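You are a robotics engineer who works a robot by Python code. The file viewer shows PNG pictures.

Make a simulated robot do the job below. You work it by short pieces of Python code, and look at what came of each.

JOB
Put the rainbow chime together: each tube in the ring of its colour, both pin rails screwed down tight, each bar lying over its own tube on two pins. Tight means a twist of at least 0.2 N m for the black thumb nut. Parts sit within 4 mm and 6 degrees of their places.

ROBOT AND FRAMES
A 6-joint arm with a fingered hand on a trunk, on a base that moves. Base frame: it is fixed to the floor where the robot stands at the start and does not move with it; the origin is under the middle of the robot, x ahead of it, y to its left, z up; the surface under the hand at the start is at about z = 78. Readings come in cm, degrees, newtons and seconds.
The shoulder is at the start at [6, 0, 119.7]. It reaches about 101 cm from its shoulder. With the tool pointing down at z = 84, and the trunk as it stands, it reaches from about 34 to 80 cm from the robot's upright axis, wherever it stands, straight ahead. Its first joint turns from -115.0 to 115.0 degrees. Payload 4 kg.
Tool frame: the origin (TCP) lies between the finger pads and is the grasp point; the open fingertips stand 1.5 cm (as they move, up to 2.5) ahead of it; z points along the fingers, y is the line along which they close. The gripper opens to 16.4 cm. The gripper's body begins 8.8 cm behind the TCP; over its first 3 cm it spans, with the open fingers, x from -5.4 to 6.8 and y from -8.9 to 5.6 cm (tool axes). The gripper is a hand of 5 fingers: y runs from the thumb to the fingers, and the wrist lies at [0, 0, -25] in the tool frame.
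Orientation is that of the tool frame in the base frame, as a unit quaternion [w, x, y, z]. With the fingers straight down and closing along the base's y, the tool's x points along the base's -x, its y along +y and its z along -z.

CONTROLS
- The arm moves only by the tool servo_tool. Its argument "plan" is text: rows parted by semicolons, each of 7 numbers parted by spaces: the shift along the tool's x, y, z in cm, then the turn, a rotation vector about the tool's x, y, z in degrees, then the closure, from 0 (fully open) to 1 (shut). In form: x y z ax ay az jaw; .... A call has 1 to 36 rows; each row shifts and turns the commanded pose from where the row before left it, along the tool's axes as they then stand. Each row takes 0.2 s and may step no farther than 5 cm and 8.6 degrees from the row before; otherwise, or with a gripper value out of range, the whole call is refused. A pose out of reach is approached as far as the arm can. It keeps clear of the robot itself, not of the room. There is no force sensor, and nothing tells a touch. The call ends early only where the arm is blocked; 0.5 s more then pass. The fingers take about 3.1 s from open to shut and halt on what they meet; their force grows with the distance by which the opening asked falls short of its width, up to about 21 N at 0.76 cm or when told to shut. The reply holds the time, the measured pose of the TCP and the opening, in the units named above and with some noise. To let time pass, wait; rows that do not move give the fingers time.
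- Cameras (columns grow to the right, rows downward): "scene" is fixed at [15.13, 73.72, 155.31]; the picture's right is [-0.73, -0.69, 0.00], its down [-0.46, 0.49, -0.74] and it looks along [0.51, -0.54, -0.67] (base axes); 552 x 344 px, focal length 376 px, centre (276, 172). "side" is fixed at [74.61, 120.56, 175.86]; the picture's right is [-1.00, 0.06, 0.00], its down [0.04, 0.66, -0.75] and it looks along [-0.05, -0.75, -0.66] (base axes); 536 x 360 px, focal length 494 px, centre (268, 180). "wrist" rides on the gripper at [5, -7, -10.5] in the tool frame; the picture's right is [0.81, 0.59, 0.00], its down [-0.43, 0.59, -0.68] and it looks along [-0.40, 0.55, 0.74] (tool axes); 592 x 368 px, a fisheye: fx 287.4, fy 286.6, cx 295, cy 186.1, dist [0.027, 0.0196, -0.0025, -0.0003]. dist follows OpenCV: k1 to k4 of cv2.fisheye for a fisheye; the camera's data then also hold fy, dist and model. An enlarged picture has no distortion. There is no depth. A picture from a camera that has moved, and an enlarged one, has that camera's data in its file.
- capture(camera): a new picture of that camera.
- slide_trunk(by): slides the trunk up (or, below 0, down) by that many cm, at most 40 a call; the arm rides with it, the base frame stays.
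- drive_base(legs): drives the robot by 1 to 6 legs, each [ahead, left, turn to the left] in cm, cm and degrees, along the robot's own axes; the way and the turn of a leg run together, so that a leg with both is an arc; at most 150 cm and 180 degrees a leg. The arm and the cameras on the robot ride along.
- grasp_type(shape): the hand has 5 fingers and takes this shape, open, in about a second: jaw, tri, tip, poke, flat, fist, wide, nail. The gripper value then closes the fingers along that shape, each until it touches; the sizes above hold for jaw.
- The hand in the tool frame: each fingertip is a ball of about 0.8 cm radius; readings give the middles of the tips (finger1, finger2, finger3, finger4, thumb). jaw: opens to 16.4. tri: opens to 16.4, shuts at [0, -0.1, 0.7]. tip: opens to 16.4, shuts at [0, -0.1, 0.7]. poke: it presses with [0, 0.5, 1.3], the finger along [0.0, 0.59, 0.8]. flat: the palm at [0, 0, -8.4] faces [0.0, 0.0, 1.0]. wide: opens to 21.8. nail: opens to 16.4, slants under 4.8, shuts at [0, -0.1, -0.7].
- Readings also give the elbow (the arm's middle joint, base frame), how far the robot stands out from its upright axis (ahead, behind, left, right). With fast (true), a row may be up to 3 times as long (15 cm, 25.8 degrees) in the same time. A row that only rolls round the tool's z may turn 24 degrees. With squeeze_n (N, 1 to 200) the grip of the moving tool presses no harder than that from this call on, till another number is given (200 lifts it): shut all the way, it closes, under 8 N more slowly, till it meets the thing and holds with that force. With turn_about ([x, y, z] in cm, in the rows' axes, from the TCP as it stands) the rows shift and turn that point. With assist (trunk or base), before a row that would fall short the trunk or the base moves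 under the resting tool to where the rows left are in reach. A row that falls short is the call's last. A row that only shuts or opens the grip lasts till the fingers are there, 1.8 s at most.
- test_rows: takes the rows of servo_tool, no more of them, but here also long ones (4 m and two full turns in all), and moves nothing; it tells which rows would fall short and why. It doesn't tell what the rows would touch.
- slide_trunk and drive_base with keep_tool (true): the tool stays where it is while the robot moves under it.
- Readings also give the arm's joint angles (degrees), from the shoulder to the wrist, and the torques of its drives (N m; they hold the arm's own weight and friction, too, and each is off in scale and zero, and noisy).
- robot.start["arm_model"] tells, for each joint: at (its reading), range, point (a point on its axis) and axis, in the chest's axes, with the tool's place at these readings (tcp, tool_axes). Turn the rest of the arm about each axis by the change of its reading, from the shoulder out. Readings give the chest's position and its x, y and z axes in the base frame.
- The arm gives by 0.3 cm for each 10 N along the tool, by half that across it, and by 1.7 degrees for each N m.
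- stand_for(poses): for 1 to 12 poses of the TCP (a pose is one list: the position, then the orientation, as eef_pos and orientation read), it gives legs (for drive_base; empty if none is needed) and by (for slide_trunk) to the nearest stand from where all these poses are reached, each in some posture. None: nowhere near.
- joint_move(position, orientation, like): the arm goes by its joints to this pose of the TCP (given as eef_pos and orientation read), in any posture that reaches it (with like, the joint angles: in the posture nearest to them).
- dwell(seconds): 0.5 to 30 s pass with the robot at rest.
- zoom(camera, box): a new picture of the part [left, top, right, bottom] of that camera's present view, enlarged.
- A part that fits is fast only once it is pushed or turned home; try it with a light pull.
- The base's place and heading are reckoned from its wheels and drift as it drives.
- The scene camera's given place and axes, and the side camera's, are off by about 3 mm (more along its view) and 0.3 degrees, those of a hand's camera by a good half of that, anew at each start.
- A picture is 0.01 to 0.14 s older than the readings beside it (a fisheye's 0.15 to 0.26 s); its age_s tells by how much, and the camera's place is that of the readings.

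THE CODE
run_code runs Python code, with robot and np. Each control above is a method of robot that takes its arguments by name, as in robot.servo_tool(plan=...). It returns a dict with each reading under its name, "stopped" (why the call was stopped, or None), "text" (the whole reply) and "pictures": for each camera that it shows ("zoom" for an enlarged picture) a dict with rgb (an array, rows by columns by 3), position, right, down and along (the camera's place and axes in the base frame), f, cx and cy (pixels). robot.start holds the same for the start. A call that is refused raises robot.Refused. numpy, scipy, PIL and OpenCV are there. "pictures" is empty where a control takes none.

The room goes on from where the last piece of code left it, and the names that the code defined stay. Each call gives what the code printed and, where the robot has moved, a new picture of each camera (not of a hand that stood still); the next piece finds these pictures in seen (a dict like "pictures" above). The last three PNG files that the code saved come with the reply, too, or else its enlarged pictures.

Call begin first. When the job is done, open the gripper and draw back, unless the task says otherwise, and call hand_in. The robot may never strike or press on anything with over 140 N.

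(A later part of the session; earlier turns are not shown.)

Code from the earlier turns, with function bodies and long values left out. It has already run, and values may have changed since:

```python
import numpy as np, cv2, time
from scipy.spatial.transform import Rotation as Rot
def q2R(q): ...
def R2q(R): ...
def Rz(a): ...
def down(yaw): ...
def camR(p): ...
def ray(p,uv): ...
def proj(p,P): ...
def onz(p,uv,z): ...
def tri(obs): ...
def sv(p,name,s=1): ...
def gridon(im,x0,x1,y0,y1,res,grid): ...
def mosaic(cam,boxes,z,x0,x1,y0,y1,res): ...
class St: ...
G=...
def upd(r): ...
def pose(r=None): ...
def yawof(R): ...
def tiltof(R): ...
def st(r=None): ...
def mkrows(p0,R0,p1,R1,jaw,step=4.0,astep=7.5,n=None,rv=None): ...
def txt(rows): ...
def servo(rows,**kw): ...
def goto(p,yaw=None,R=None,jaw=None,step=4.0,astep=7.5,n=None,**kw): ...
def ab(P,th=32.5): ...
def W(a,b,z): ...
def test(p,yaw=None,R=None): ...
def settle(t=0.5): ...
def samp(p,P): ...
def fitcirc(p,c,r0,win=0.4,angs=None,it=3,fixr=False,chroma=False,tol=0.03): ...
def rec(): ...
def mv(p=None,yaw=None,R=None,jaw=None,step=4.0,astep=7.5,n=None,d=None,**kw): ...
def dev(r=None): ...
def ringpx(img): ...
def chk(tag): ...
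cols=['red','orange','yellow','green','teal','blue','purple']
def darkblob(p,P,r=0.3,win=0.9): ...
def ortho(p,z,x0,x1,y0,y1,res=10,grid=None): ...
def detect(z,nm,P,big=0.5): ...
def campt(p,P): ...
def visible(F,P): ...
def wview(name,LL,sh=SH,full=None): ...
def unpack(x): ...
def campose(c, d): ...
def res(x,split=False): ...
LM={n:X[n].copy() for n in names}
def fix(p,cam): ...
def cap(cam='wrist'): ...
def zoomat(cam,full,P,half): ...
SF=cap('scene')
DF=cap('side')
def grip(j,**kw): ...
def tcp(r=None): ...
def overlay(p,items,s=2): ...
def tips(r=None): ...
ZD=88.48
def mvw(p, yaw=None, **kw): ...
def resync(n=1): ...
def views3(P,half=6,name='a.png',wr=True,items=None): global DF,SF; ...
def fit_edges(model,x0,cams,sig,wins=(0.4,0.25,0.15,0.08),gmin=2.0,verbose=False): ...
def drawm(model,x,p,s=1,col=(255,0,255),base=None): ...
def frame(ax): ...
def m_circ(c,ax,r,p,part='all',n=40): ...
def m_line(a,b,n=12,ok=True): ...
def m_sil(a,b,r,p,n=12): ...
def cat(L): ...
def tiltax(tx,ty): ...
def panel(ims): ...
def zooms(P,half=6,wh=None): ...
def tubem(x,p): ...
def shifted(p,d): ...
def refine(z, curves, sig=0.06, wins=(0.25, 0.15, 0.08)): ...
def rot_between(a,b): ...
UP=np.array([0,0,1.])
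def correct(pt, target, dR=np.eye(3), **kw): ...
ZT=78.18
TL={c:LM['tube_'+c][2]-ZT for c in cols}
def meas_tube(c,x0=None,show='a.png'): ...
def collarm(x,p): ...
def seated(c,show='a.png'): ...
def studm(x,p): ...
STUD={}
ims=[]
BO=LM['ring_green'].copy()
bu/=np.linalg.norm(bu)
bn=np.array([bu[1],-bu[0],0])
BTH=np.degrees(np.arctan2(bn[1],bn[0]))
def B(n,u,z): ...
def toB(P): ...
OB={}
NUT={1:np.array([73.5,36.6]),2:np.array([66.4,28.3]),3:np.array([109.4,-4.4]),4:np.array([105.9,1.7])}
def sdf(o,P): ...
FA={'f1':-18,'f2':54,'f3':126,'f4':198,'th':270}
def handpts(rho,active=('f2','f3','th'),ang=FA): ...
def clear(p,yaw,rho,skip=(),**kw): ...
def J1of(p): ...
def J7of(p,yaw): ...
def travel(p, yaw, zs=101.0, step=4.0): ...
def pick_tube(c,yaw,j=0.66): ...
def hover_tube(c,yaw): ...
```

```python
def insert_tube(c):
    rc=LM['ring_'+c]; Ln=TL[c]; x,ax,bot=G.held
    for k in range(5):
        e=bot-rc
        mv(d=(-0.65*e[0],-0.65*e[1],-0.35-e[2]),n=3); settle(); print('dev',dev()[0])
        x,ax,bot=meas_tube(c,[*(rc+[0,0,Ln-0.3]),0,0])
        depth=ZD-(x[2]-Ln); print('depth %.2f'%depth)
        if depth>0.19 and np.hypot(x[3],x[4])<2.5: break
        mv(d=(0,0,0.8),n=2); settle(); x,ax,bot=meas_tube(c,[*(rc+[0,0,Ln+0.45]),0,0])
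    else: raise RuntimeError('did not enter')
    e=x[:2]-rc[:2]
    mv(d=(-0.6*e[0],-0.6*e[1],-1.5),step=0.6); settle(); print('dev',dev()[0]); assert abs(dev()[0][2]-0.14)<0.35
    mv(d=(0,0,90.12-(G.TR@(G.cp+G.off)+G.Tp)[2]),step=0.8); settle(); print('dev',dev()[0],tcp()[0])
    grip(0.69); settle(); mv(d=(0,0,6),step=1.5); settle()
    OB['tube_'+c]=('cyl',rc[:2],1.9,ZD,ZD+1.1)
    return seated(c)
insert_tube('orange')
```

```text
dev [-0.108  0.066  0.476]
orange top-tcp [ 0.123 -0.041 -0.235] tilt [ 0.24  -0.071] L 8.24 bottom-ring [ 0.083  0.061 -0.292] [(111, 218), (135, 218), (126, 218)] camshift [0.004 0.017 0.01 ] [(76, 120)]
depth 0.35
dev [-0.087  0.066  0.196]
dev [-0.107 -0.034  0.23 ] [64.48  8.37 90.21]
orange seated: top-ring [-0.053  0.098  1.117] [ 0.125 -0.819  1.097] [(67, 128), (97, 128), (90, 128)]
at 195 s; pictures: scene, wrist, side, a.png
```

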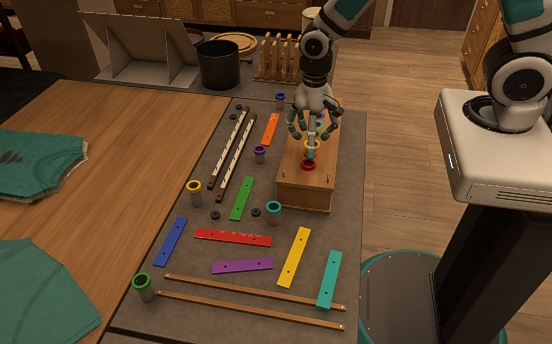

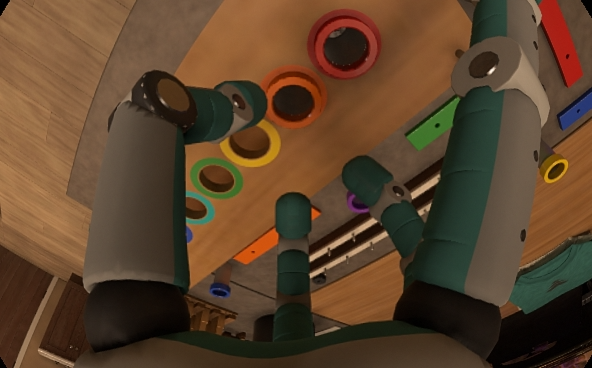

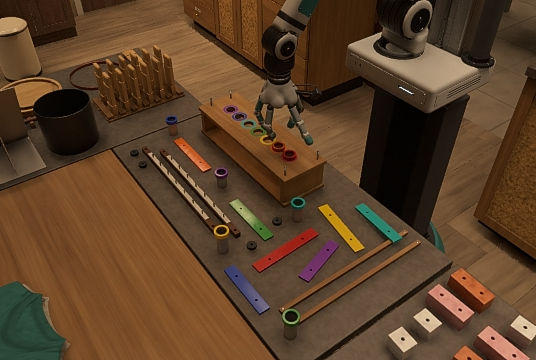

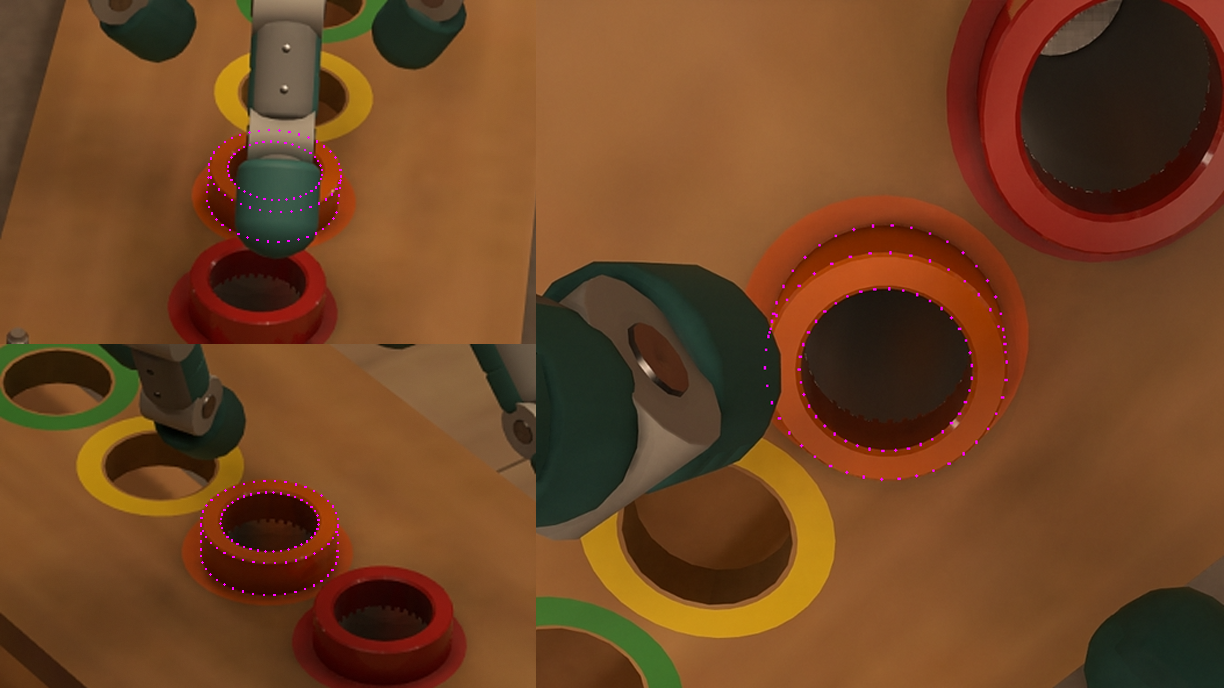

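```python
def placescan(c):
    P=LM['ring_'+c]+[0,0,1.65]
    print(c,'place',' '.join('%d:%s'%(y,clear(P,y,[2.5,3.4],skip=['box'])[0]) for y in range(-87,-20,5)))
placescan('yellow')
pick_tube('yellow',-57); hover_tube('yellow',-50)
```

```text
yellow place -87:-0.4 -82:-0.5 -77:-0.5 -72:-0.5 -67:-0.5 -62:-0.4 -57:0.4 -52:0.8 -47:0.5 -42:0.2 -37:-0.1 -32:-0.4 -27:-0.7 -22:-0.9
seen-expected [ 0.084 -0.031  0.005] [(97, 128)] dev [-0.136  0.286  0.136]
down dev [-0.108  0.142  0.164]
width 3.19 [[9.87, -3.22, 0.12], [1.36, 1.79, 0.74], [-1.43, 1.84, 0.57], [-9.58, -3.13, 0.22], [0.02, -2.37, 0.57]]
yellow top-tcp [ 0.15  -0.057 -0.157] tilt [0.587 0.598] L 7.48 bottom-ring [-0.076 -0.111  2.294] [(145, 218), (117, 218), (131, 218)] camshift [-0.05  -0.12  -0.021] [(79, 120)]
yellow top-tcp [ 0.149 -0.058 -0.157] tilt [0.573 0.591] L 7.48 bottom-ring [-0.076 -0.11   2.294] [(146, 218), (114, 218), (131, 218)] camshift [-0.05  -0.12  -0.022] [(81, 120)]
yellow top-tcp [-0.065 -0.044 -0.142] tilt [ 0.297 -0.318] L 7.45 bottom-ring [-0.034  0.082  0.53 ] [(149, 218), (112, 218), (127, 218)] camshift [-0.052  0.017 -0.006] [(75, 120)]
at 211 s; pictures: scene, wrist, side, a.png
```

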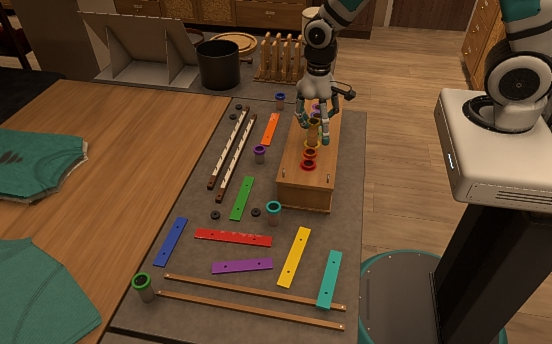

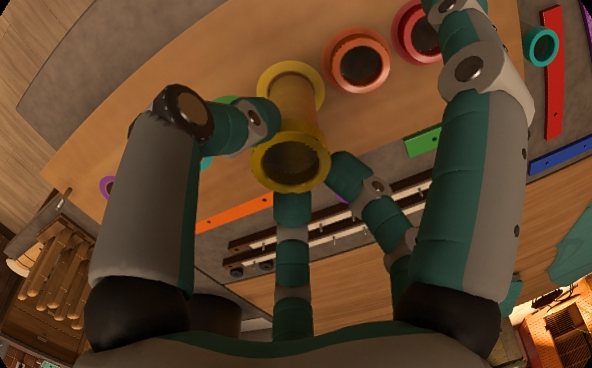

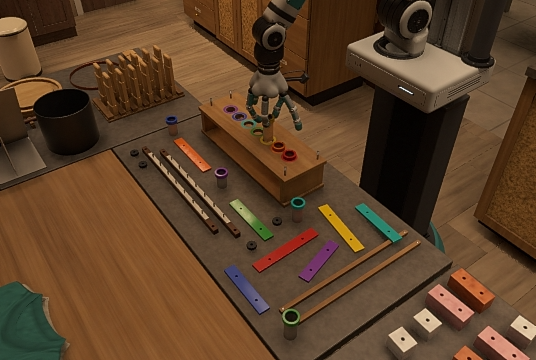

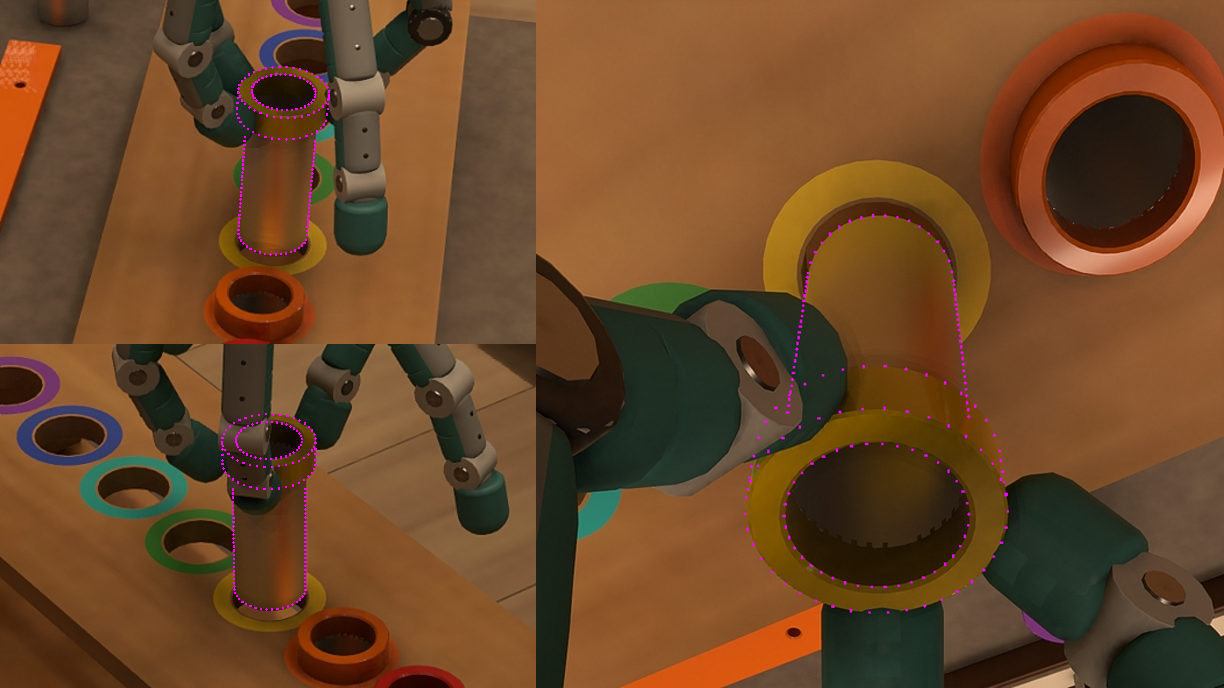

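```python
insert_tube('yellow'); placescan('blue')
```

```text
dev [0.046 0.074 0.489]
yellow top-tcp [-0.028 -0.031 -0.189] tilt [ 0.075 -1.479] L 7.48 bottom-ring [ 0.062  0.117 -0.338] [(135, 218), (111, 218), (125, 218)] camshift [ 0.06  -0.117  0.024] [(77, 120)]
depth 0.36
dev [ 0.079 -0.002  0.319]
dev [-0.001 -0.022  0.37 ] [67.3   4.12 90.35]
yellow seated: top-ring [ 0.011 -0.103  1.121] [ 0.2   -0.821  1.098] [(102, 128), (99, 128), (50, 128)]
blue place -87:1.8 -82:1.3 -77:1.0 -72:1.1 -67:0.4 -62:-0.3 -57:-0.6 -52:0.1 -47:0.9 -42:1.8 -37:2.1 -32:1.2 -27:0.3 -22:-0.4
at 220 s; pictures: scene, wrist, side, a.png
```

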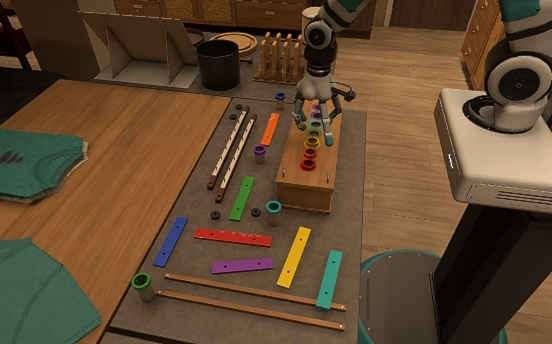

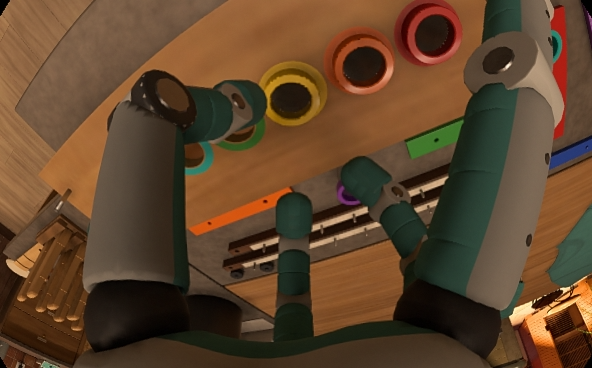

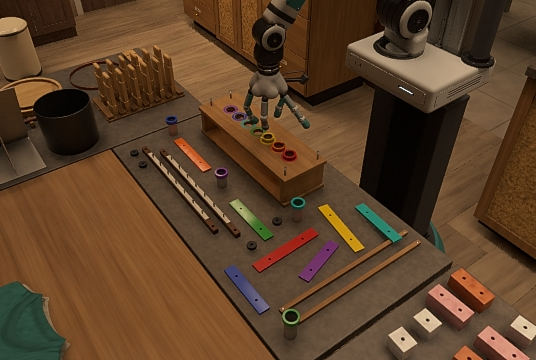

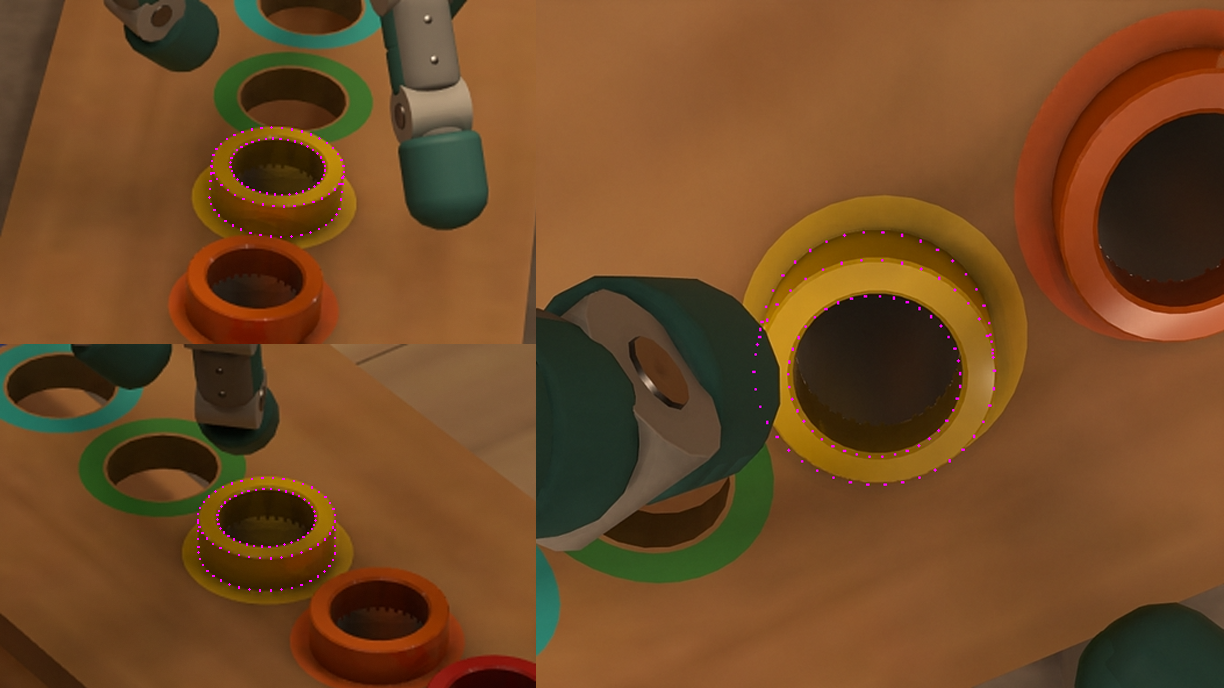

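```python
for uv in [(186,95),(118,123),(98,135),(70,152)]: print(ab(onz(DF,uv,78.2)))
pick_tube('blue',20); hover_tube('blue',-40)
```

```text
[ 59.462 -83.926]
[ 87.164 -81.78 ]
[ 95.362 -79.161]
[106.07  -75.651]
seen-expected [-0.081 -0.043 -0.011] [(70, 128)] dev [-0.11   0.065  0.327]
down dev [-0.11   0.086  0.393]
width 3.07 [[9.24, -2.95, 0.38], [1.45, 2.03, 0.61], [-1.43, 1.9, 0.68], [-9.13, -3.06, 0.24], [0.09, -2.21, 0.69]]
blue top-tcp [ 0.045 -0.062 -0.34 ] tilt [ 0.19 -0.06] L 5.85 bottom-ring [0.115 0.08  2.24 ] [(139, 218), (128, 218), (128, 218)] camshift [ 0.053 -0.089 -0.002] [(80, 120)]
blue top-tcp [ 0.044 -0.062 -0.34 ] tilt [ 0.183 -0.059] L 5.85 bottom-ring [0.116 0.081 2.239] [(138, 218), (129, 218), (130, 218)] camshift [ 0.053 -0.089 -0.003] [(80, 120)]
blue top-tcp [ 0.063  0.092 -0.288] tilt [ 0.002 -0.127] L 5.83 bottom-ring [-0.067  0.072  0.441] [(132, 218), (128, 218), (127, 218)] camshift [ 0.006 -0.088 -0.003] [(73, 120)]
at 239 s; pictures: scene, wrist, side, a.png
```

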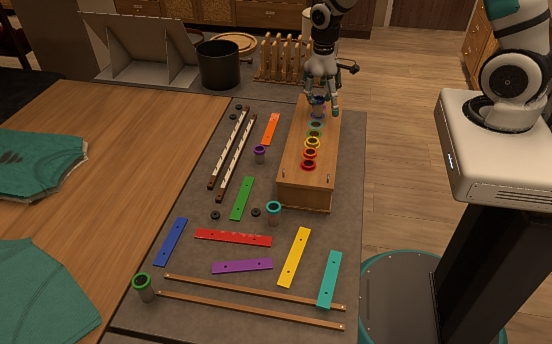

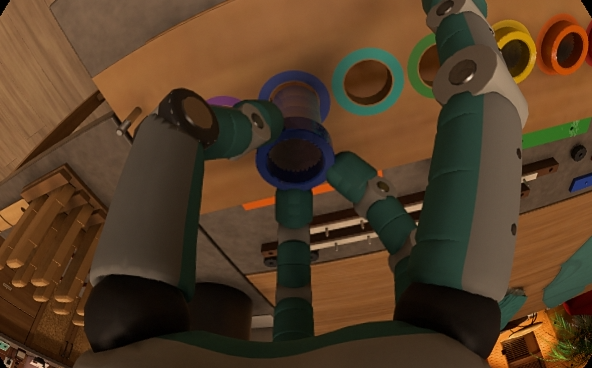

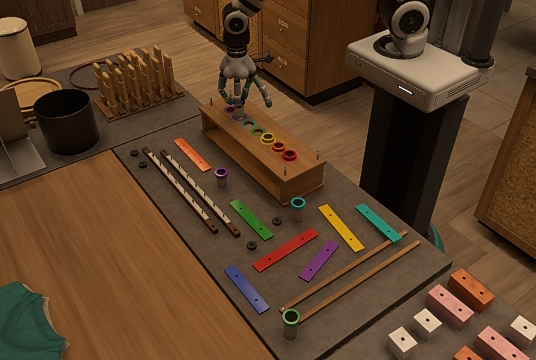

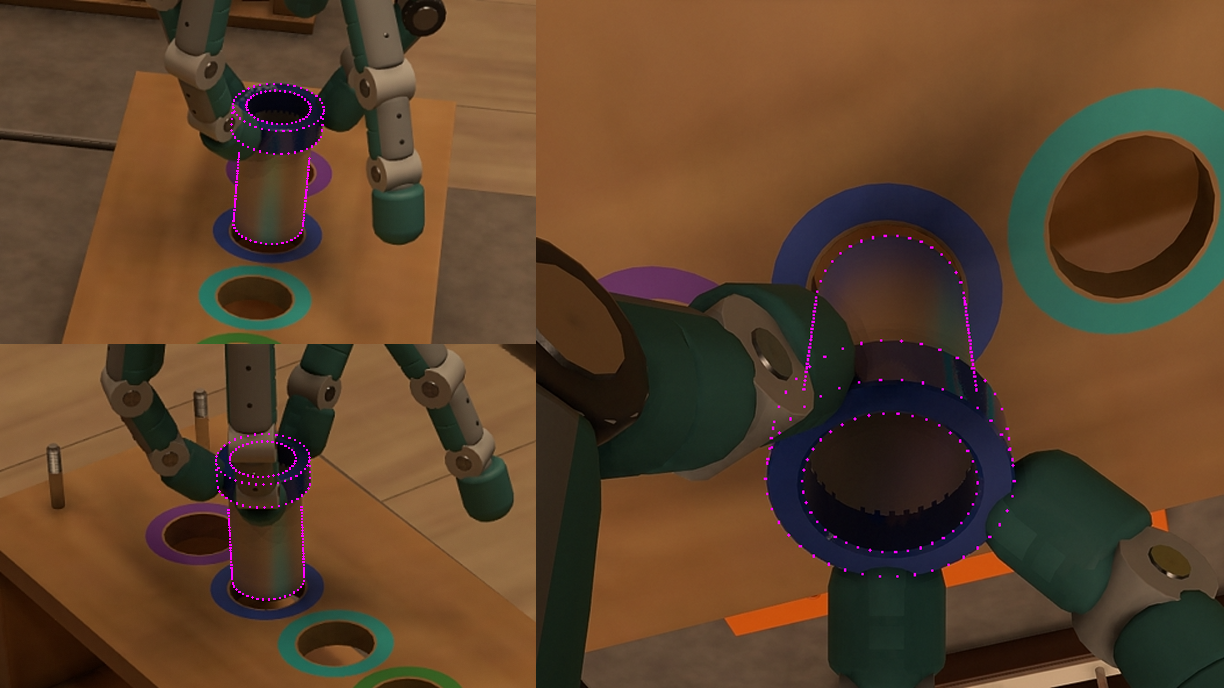

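```python
def learn(w=0.4):
    G.off=(1-w)*G.off+w*dev()[0]
learn(0.6)
insert_tube('blue'); learn(); print(G.off)
def handpts(rho,active=('f2','f3','th'),ang=FA):
    out={}
    for f,a in ang.items():
        e=np.array([np.cos(np.radians(a)),np.sin(np.radians(a)),0])
        chains=[[(r+0.15,.55),(r+1.2,-.7),(r+2.0,-3.3),(4.3,-9.3)] for r in rho] if f in active else [[(9.4,0.4),(4.3,-9.3)],[(10.4,0),(4.3,-9.3)],[(11.9,-1.1),(4.3,-9.3)]]
        pts=[]
        for ch in chains:
            for A,Bq in zip(ch[:-1],ch[1:]):
                for t in np.linspace(0,1,10): pts.append(e*(A[0]*(1-t)+Bq[0]*t)+[0,0,A[1]*(1-t)+Bq[1]*t])
        out[f]=np.array(pts)
    out['cam']=np.array([[5,-7,-10.5],[6,-8.5,-11]])
    return out
for c,ys in (('purple',range(-75,-30,5)),('teal',list(range(-35,5,5))+list(range(-175,-140,5)))):
    P=LM['tube_'+c]+[0,0,0.2]
    print(c,[(y,*clear(P,y,[2.5,3.5],skip=['tube_'+c])) for y in ys]); placescan(c)
```

```text
dev [-0.169 -0.002  0.409]
blue top-tcp [ 0.121  0.117 -0.452] tilt [-0.527 -0.895] L 5.94 bottom-ring [-0.054 -0.013 -0.599] [(117, 218), (108, 218), (87, 218)] camshift [-0.072 -0.015 -0.02 ] [(69, 120)]
depth 0.56
dev [-0.134  0.085  0.379]
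dev [-0.194  0.005  0.438] [75.31 -8.53 90.27]
blue seated: top-ring [-0.024 -0.081  1.108] [-0.017 -0.435  1.5  ] [(98, 128), (96, 128), (58, 128)]
[-0.062  0.145  0.276]
purple [(-75, np.float64(0.6), 'f4', 'box'), (-70, np.float64(1.5), 'f4', 'box'), (-65, np.float64(2.2), 'th', 'box'), (-60, np.float64(2.2), 'th', 'box'), (-55, np.float64(2.1), 'th', 'box'), (-50, np.float64(2.2), 'th', 'box'), (-45, np.float64(1.7), 'f1', 'box'), (-40, np.float64(0.8), 'f1', 'box'), (-35, np.float64(0.0), 'f1', 'box')]
purple place -87:0.7 -82:0.5 -77:0.4 -72:0.3 -67:0.5 -62:0.8 -57:1.1 -52:0.9 -47:0.5 -42:0.2 -37:-0.1 -32:-0.4 -27:-0.7 -22:-0.9
teal [(-35, np.float64(-0.9), 'f4', 'box'), (-30, np.float64(-0.2), 'f4', 'box'), (-25, np.float64(0.3), 'f4', 'box'), (-20, np.float64(0.9), 'f4', 'box'), (-15, np.float64(0.6), 'th', 'box'), (-10, np.float64(0.2), 'th', 'box'), (-5, np.float64(-0.1), 'th', 'box'), (0, np.float64(-0.4), 'th', 'box'), (-175, np.float64(-0.7), 'f2', 'box'), (-170, np.float64(-0.2), 'f2', 'box'), (-165, np.float64(0.2), 'f2', 'box'), (-160, np.float64(0.6), 'f3', 'box'), (-155, np.float64(0.3), 'f3', 'box'), (-150, np.float64(-0.0), 'f3', 'box'), (-145, np.float64(-0.3), 'f3', 'box')]
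teal place -87:-0.8 -82:-0.9 -77:-0.9 -72:-0.9 -67:-0.9 -62:-0.7 -57:0.1 -52:1.0 -47:1.3 -42:1.2 -37:1.2 -32:1.3 -27:1.4 -22:1.2
at 247 s; pictures: scene, wrist, side, a.png
```

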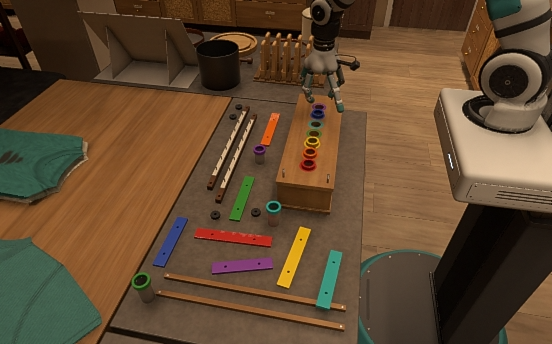

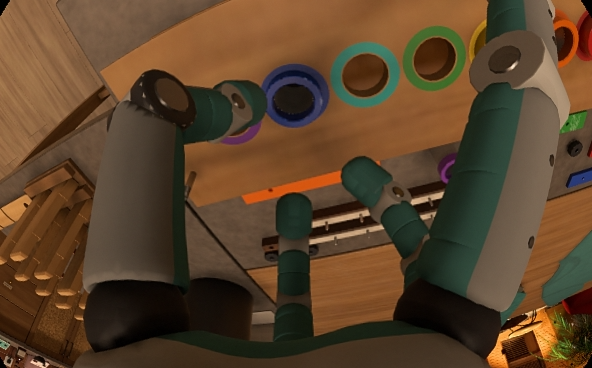

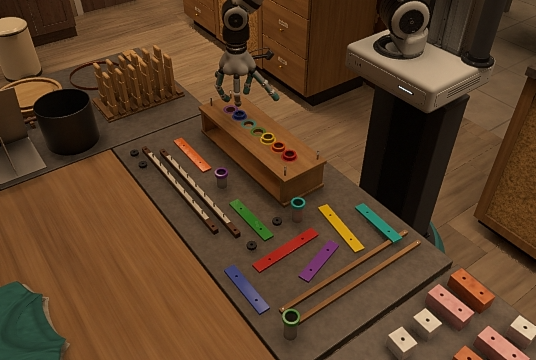

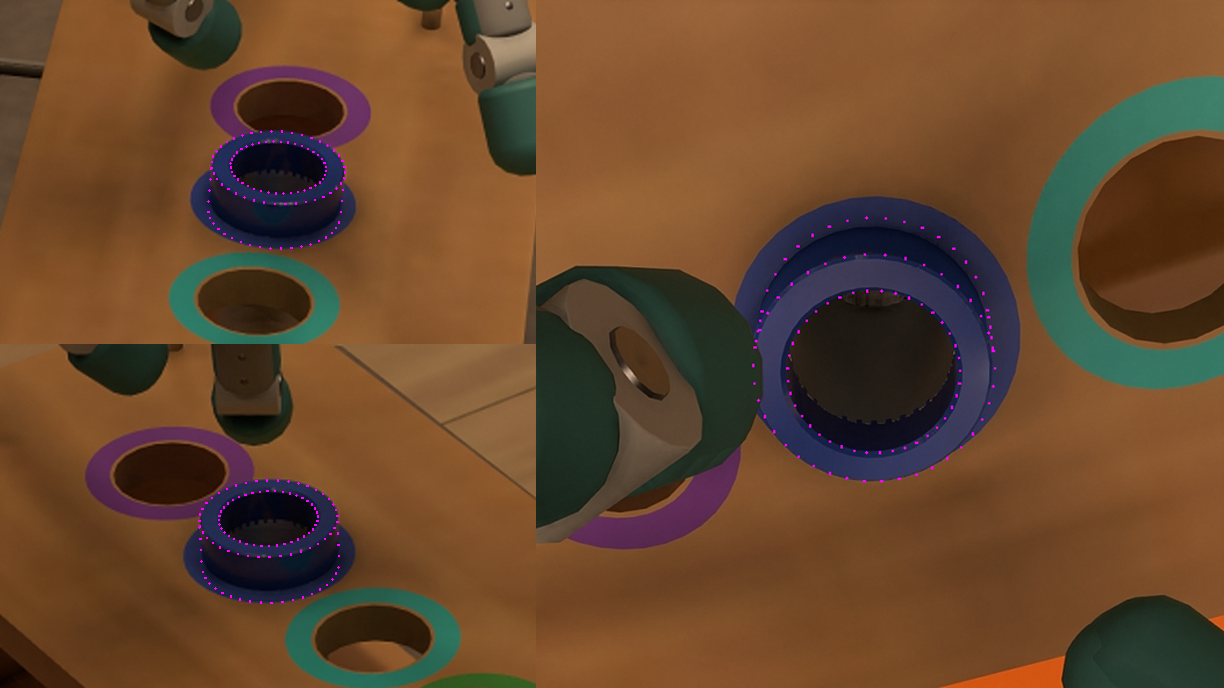

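```python
pick_tube('purple',-57); hover_tube('purple',-57); learn(); insert_tube('purple'); learn()
```

```text
seen-expected [ 0.029 -0.043  0.004] [(89, 128)] dev [-0.109  0.014  0.068]
down dev [-0.044  0.046  0.196]
width 3.14 [[10.16, -3.27, -0.09], [1.49, 2.0, 0.58], [-1.24, 1.88, 0.81], [-10.06, -3.3, -0.09], [-0.08, -2.3, 0.71]]
purple top-tcp [0.068 0.041 0.029] tilt [ 0.264 -1.375] L 5.27 bottom-ring [-0.102  0.122  2.196] [(130, 218), (121, 218), (112, 218)] camshift [-0.008 -0.086 -0.003] [(45, 120)]
purple top-tcp [0.06  0.051 0.035] tilt [ 0.199 -1.307] L 5.27 bottom-ring [-0.104  0.125  2.2  ] [(126, 218), (121, 218), (110, 218)] camshift [-0.013 -0.076 -0.006] [(45, 120)]
purple top-tcp [ 0.011  0.193 -0.054] tilt [ 0.326 -0.33 ] L 5.26 bottom-ring [-0.044  0.058  0.435] [(129, 218), (83, 218), (129, 218)] camshift [-0.025 -0.079 -0.018] [(43, 120)]
dev [-0.042  0.141  0.343]
purple top-tcp [-0.053 -0.023 -0.107] tilt [ 0.32  -0.348] L 5.29 bottom-ring [ 0.052 -0.037 -0.38 ] [(111, 218), (116, 218), (74, 218)] camshift [0.04  0.013 0.019] [(42, 120)]
depth 0.37
dev [-0.063 -0.01   0.273]
dev [-0.183  0.06   0.331] [ 78.19 -12.66  90.17]
purple seated: top-ring [-0.016  0.026  1.129] [ 0.16  -0.55   1.101] [(91, 128), (100, 128), (44, 128)]
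at 272 s; pictures: scene, wrist, side, a.png
```

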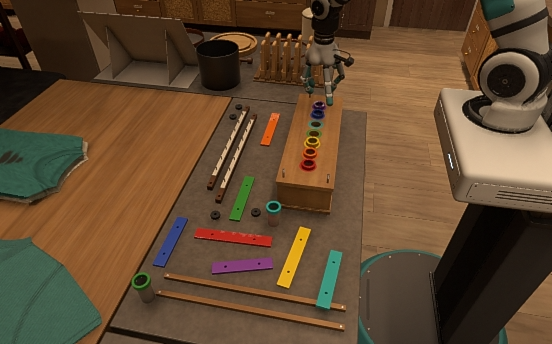

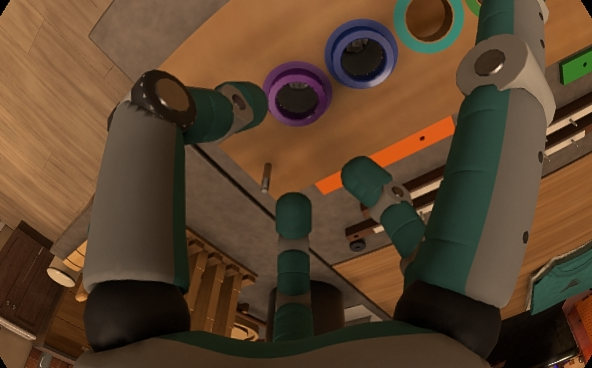

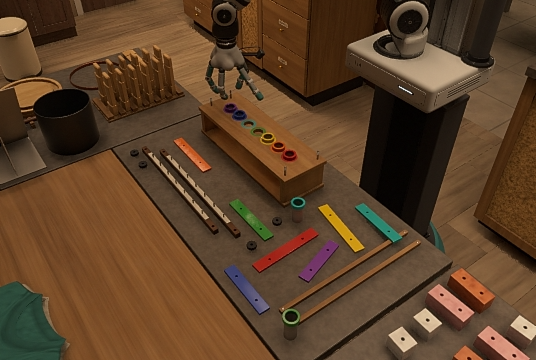

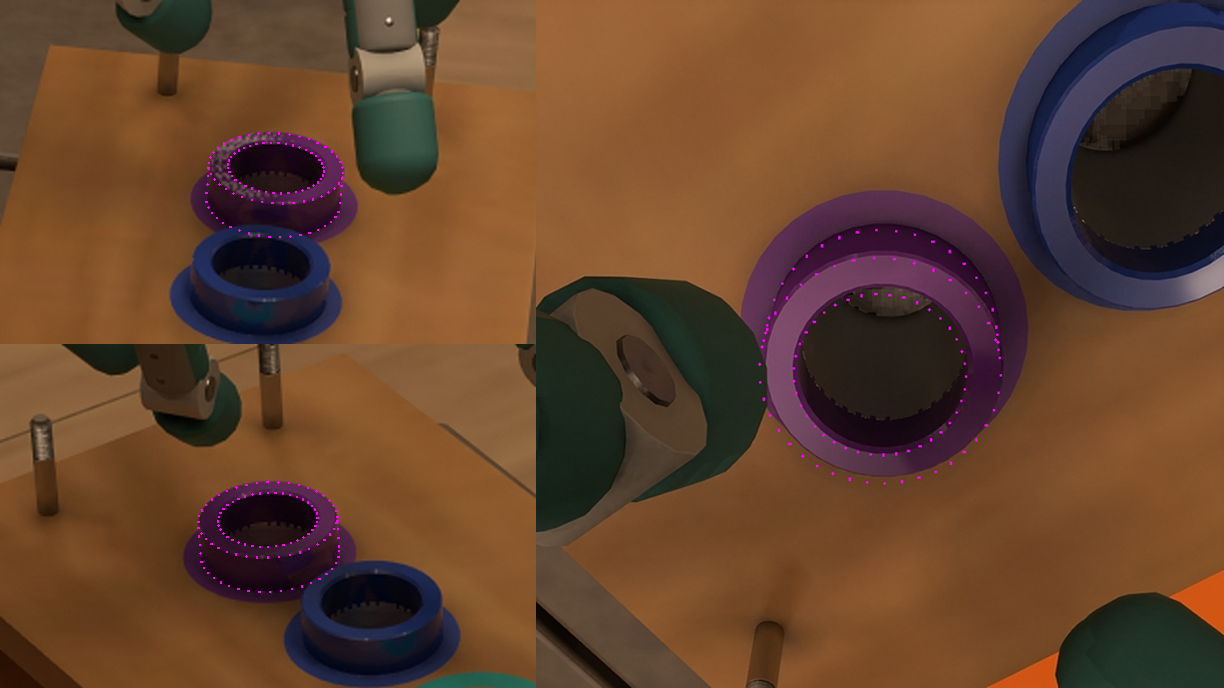

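```python
placescan('teal')
P=LM['tube_teal'].copy(); grip(0.68); travel(P+[0,0,4.2],-19); settle(); print(dev())
views3(B(7.2,23.5,0),8,'a.png',items=[('line',B(7.4,22.6,0),B(7.4,15,0)),('line',B(7.4,22.6,0),B(0,22.6,0))])
print([toB(t).round(1) for t in tips()])
```

```text
teal place -87:-0.8 -82:-0.9 -77:-0.9 -72:-0.9 -67:-0.9 -62:-0.7 -57:0.1 -52:-0.6 -47:-0.9 -42:-0.9 -37:-0.9 -32:-0.9 -27:-0.8 -22:-0.0
(array([-0.01 ,  0.055,  0.214]), array([-0.075,  0.245, -0.113]))
[array([-2.8, 34.4,  1.5]), array([ 8. , 31.1, -0.4]), array([10.5, 27.9, -0.4]), array([11. , 16.7,  1.4]), array([ 4.4, 25.7, -0.2])]
at 278 s; pictures: scene, wrist, side, a.png
```

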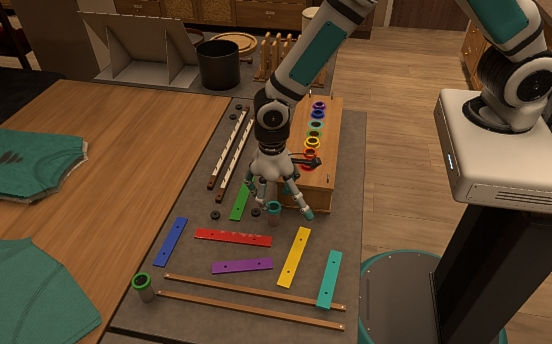

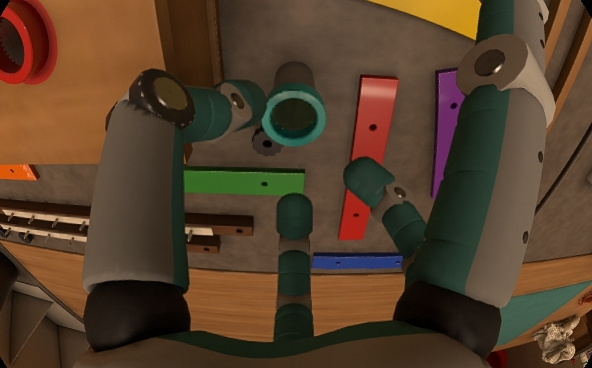

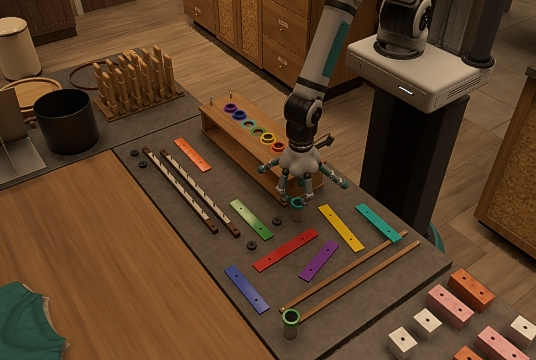

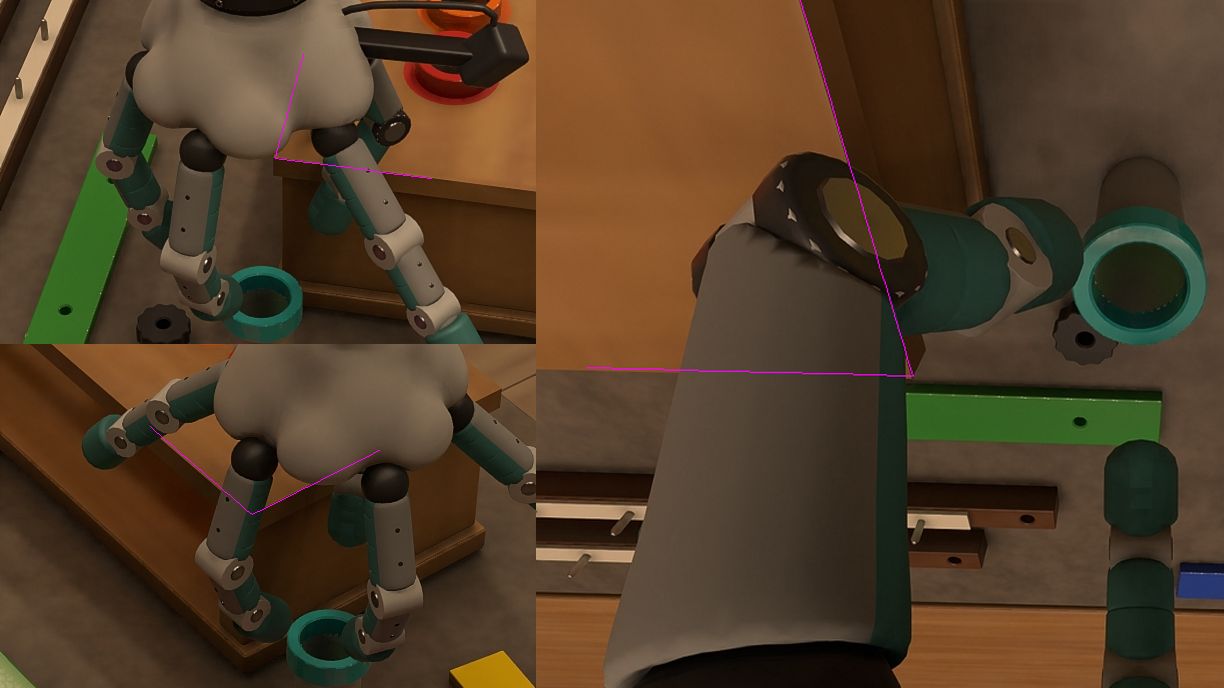

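```python
def capintool(z,uv,xoff):
    p,R=tcp(); o,d=ray(z,uv); o=R.T@(o-p); d=R.T@d; return o+d*(xoff-o[0])/d[0]
Wf=cap(); z=zoomat('wrist',Wf,B(7.2,23.5,0),8*0.8)
for uv in [(860,215),(1020,243)]:
    u=(np.array(uv)-[536,0])*592/688; print(capintool(z,u,1.0))
print(G.last['fingertips'])
P=tcp()[0]; z=zoomat('side',DF,P+[0,0,3],9); sv(z,'a.png',2)
```

```text
[ 1.    -6.248 -4.308]
[ 1.    -4.352 -1.732]
[[11.25, -3.74, -1.09], [2.02, 2.78, 0.72], [-1.99, 2.75, 0.71], [-11.19, -3.72, -1.05], [-0.06, -3.4, 0.56]]
at 278 s; pictures: a.png
```

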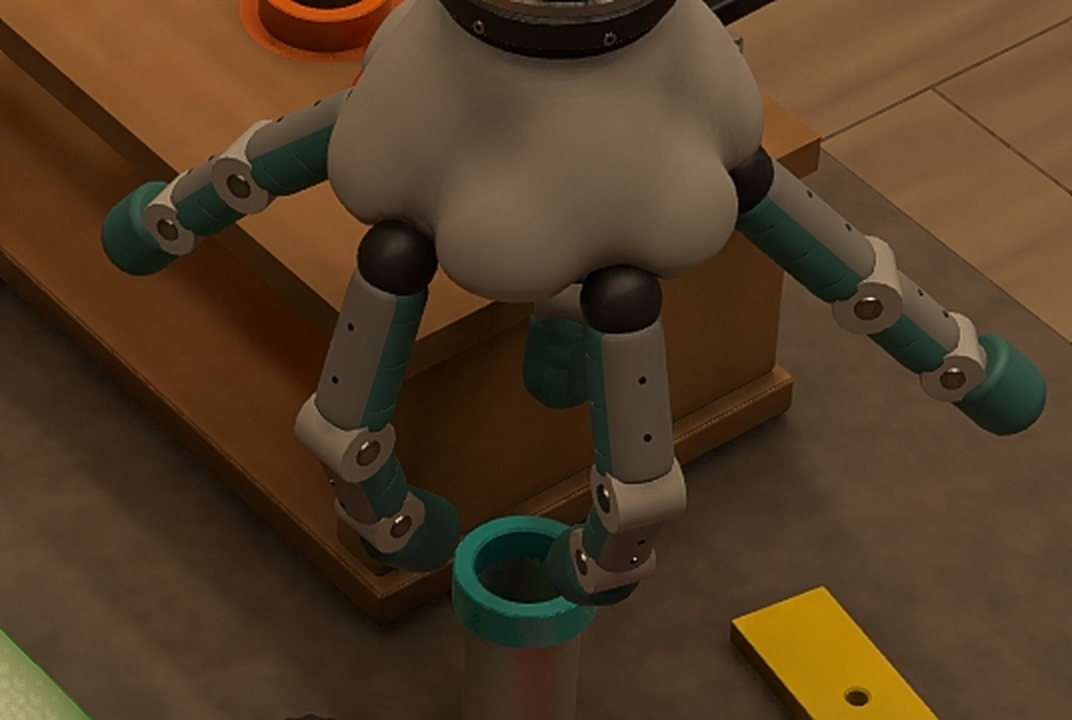

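```python
def handpts(rho,active=('f2','f3','th'),ang=FA):
    out={}
    for f,a in ang.items():
        e=np.array([np.cos(np.radians(a)),np.sin(np.radians(a)),0])
        chains=[[(r+0.2,.5),(r+1.0,-1.7),(r+2.85,-4.3),(4.4,-9.5)] for r in rho] if f in active else [[(9.4,0.4),(8.6,-4.6),(4.4,-9.5)],[(10.4,0),(8.6,-5),(4.4,-9.5)],[(11.9,-1.1),(8.7,-5.7),(4.4,-9.5)]]
        pts=[]
        for ch in chains:
            for A,Bq in zip(ch[:-1],ch[1:]):
                for t in np.linspace(0,1,10): pts.append(e*(A[0]*(1-t)+Bq[0]*t)+[0,0,A[1]*(1-t)+Bq[1]*t])
        out[f]=np.array(pts)
    out['cam']=np.array([[5,-7,-10.5],[6,-8.5,-11]])
    return out
def clear(p,yaw,rho,skip=(),R=None,path=(0,),**kw):
    R=down(yaw) if R is None else R; best=(99,'','')
    for f,pts in handpts(rho,**kw).items():
        P=np.concatenate([p+pts@R.T+[0,0,h] for h in path])
        for k,o in OB.items():
            if k in skip: continue
            d=sdf(o,P).min()-(1.03 if f!='cam' else 2.2)
            if d<best[0]: best=(float(round(d,2)),f,k)
    return best
P=LM['tube_teal']+[0,0,0.2]
for lean in (0,5,8):
  for du in (0,0.3):
    Rl=Rot.from_rotvec(-np.radians(lean)*bn).as_matrix()
    rs=[(y,*clear(P+du*bu,y,[2.5,3.35],skip=['tube_teal'],R=Rl@down(y),path=(0,1,2,3))) for y in range(-200,80,3)]
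    print(lean,du,(Rl@UP)@bu,sorted(rs,key=lambda r:-r[1])[:3])
```

```text
0 0 0.0 [(-23, 0.93, 'th', 'box'), (-20, 0.69, 'th', 'box'), (-26, 0.57, 'f4', 'box')]
0 0.3 0.0 [(-23, 1.02, 'f4', 'box'), (-20, 0.96, 'th', 'box'), (-161, 0.73, 'f3', 'box')]
5 0 0.0871557427476582 [(-20, 1.14, 'th', 'box'), (-23, 1.04, 'f4', 'box'), (-17, 0.92, 'th', 'box')]
5 0.3 0.0871557427476582 [(-20, 1.43, 'th', 'box'), (-17, 1.2, 'th', 'box'), (-23, 1.04, 'f4', 'box')]
8 0 0.13917310096006544 [(-20, 1.4, 'th', 'box'), (-17, 1.18, 'th', 'box'), (-23, 1.07, 'f4', 'box')]
8 0.3 0.13917310096006544 [(-20, 1.51, 'f4', 'box'), (-17, 1.47, 'th', 'box'), (-14, 1.26, 'th', 'box')]
at 278 s; pictures: none, as the robot has not moved
```

```python
def pick_tube(c,yaw,j=0.66,zs=101):
    P=LM['tube_'+c].copy()
    grip(j); travel(P+[0,0,4],yaw,zs=zs); settle()
    Wf=cap(); z=zoomat('wrist',Wf,P,5); x,q=fit_edges(lambda x,p:collarm([*x,0,0,1.1],p),P,[z],[.3,.3,.02]); print('seen-expected',x-P,q,'dev',dev()[0])
    assert np.linalg.norm(x-P)<0.45 and q[0][0]>50
    learn()
    mvw((x+P)/2+[0,0,0.15],step=1.3); settle(); print('down dev',dev()[0])
    assert np.linalg.norm(dev()[0]-G.off)<0.5
    grip(1.0,squeeze_n=10); settle(); print('width',G.last['gripper_width'],G.last['fingertips'])
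    assert 2.8<G.last['gripper_width']<3.8
    mv(d=(0,0,2),step=1); OB.pop('tube_'+c)
pick_tube('teal',-23,0.68,zs=88); mv(d=(0,0,5),step=2); mv(d=0.5*bu+[0,0,5]); hover_tube('teal',-57); learn()
```

```text
seen-expected [ 0.013 -0.035 -0.02 ] [(75, 128)] dev [-0.08   0.035  0.234]
down dev [-0.126  0.088  0.357]
width 3.44 [[10.18, -3.27, -0.21], [1.36, 1.9, 0.58], [-1.33, 1.88, 0.54], [-10.2, -3.27, -0.27], [-0.07, -2.51, 0.59]]
teal top-tcp [ 0.047 -0.115 -0.2  ] tilt [ 0.035 -0.805] L 6.46 bottom-ring [0.055 0.13  2.127] [(117, 218), (125, 218), (124, 218)] camshift [-0.018 -0.024  0.009] [(76, 120)]
teal top-tcp [ 0.047 -0.116 -0.199] tilt [ 0.026 -0.817] L 6.47 bottom-ring [0.055 0.13  2.127] [(116, 218), (125, 218), (126, 218)] camshift [-0.018 -0.024  0.008] [(78, 120)]
teal top-tcp [-0.018  0.052 -0.224] tilt [-0.518  0.695] L 6.46 bottom-ring [ 0.022 -0.072  0.528] [(111, 218), (129, 218), (131, 218)] camshift [0.071 0.057 0.012] [(75, 120)]
at 292 s; pictures: scene, wrist, side, a.png
```

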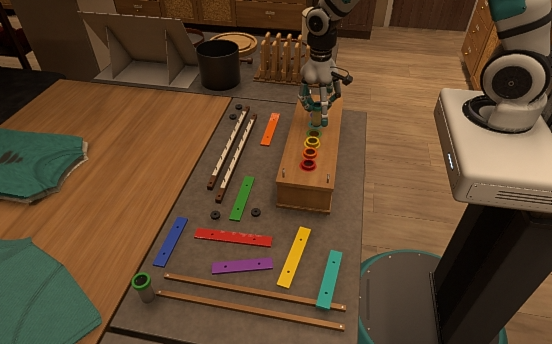

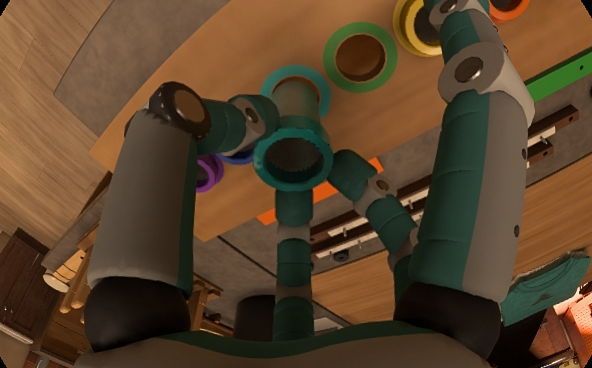

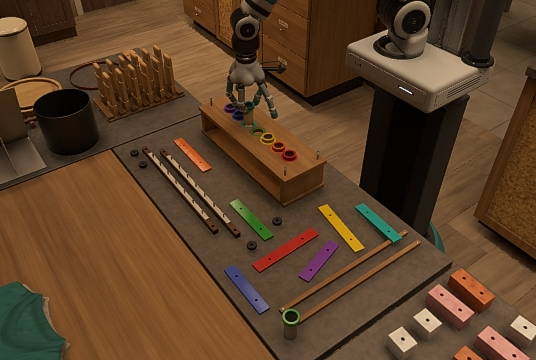

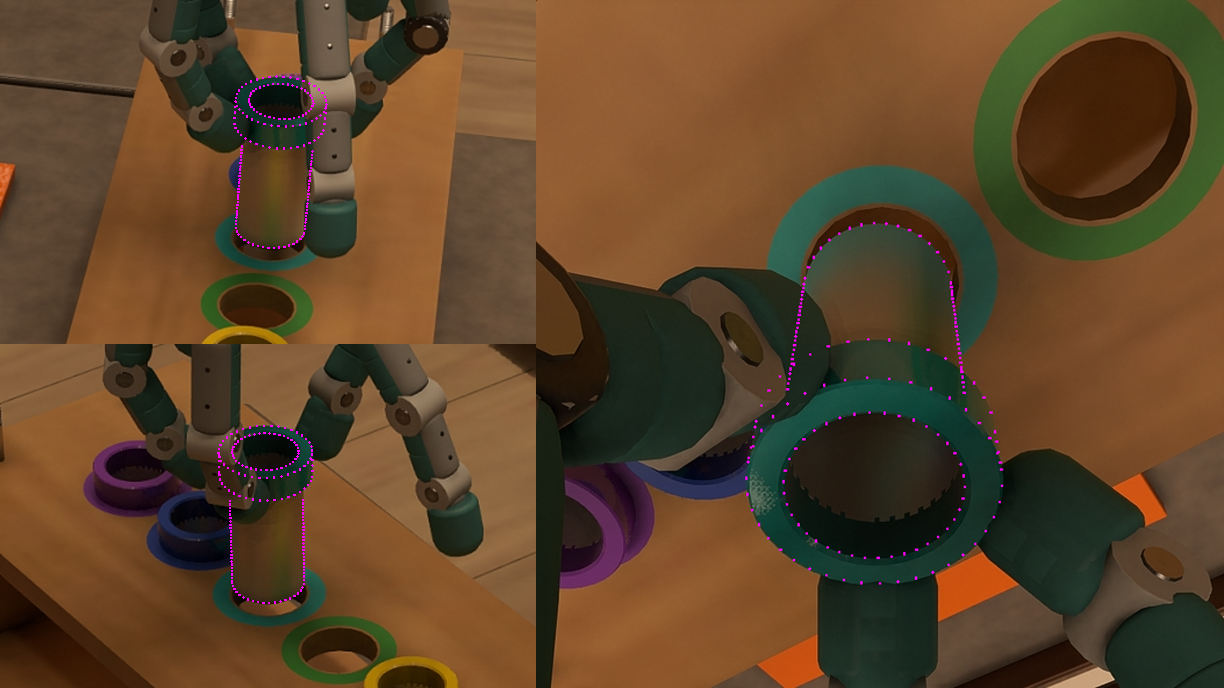

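```python
insert_tube('teal'); learn(); placescan('green')
mv(d=(0,0,6))
P=LM['tube_green']; print([(y,*clear(P+[0,0,.2],y,[2.5,3.6],skip=['tube_green'])) for y in (-30,0,30)])
print(test(P+[0,0,.2],0)[:300])
```

```text
dev [0.01  0.045 0.242]
teal top-tcp [-0.07   0.021 -0.048] tilt [-0.489 -0.411] L 6.51 bottom-ring [-0.013  0.052 -0.414] [(101, 218), (110, 218), (121, 218)] camshift [0.068 0.021 0.002] [(70, 120)]
depth 0.41
dev [ 0.019 -0.022  0.522]
Traceback (most recent call last):
  File "code42", line 2, in <module>
    insert_tube('teal'); learn(); placescan('green')
    ~~~~~~~~~~~^^^^^^^^
  File "code32", line 13, in insert_tube
    mv(d=(-0.6*e[0],-0.6*e[1],-1.5),step=0.6); settle(); print('dev',dev()[0]); assert abs(dev()[0][2]-0.14)<0.35
                                                                                       ^^^^^^^^^^^^^^^^^^^^^^^^^^
AssertionError
at 295 s; pictures: scene, wrist, side, a.png
```

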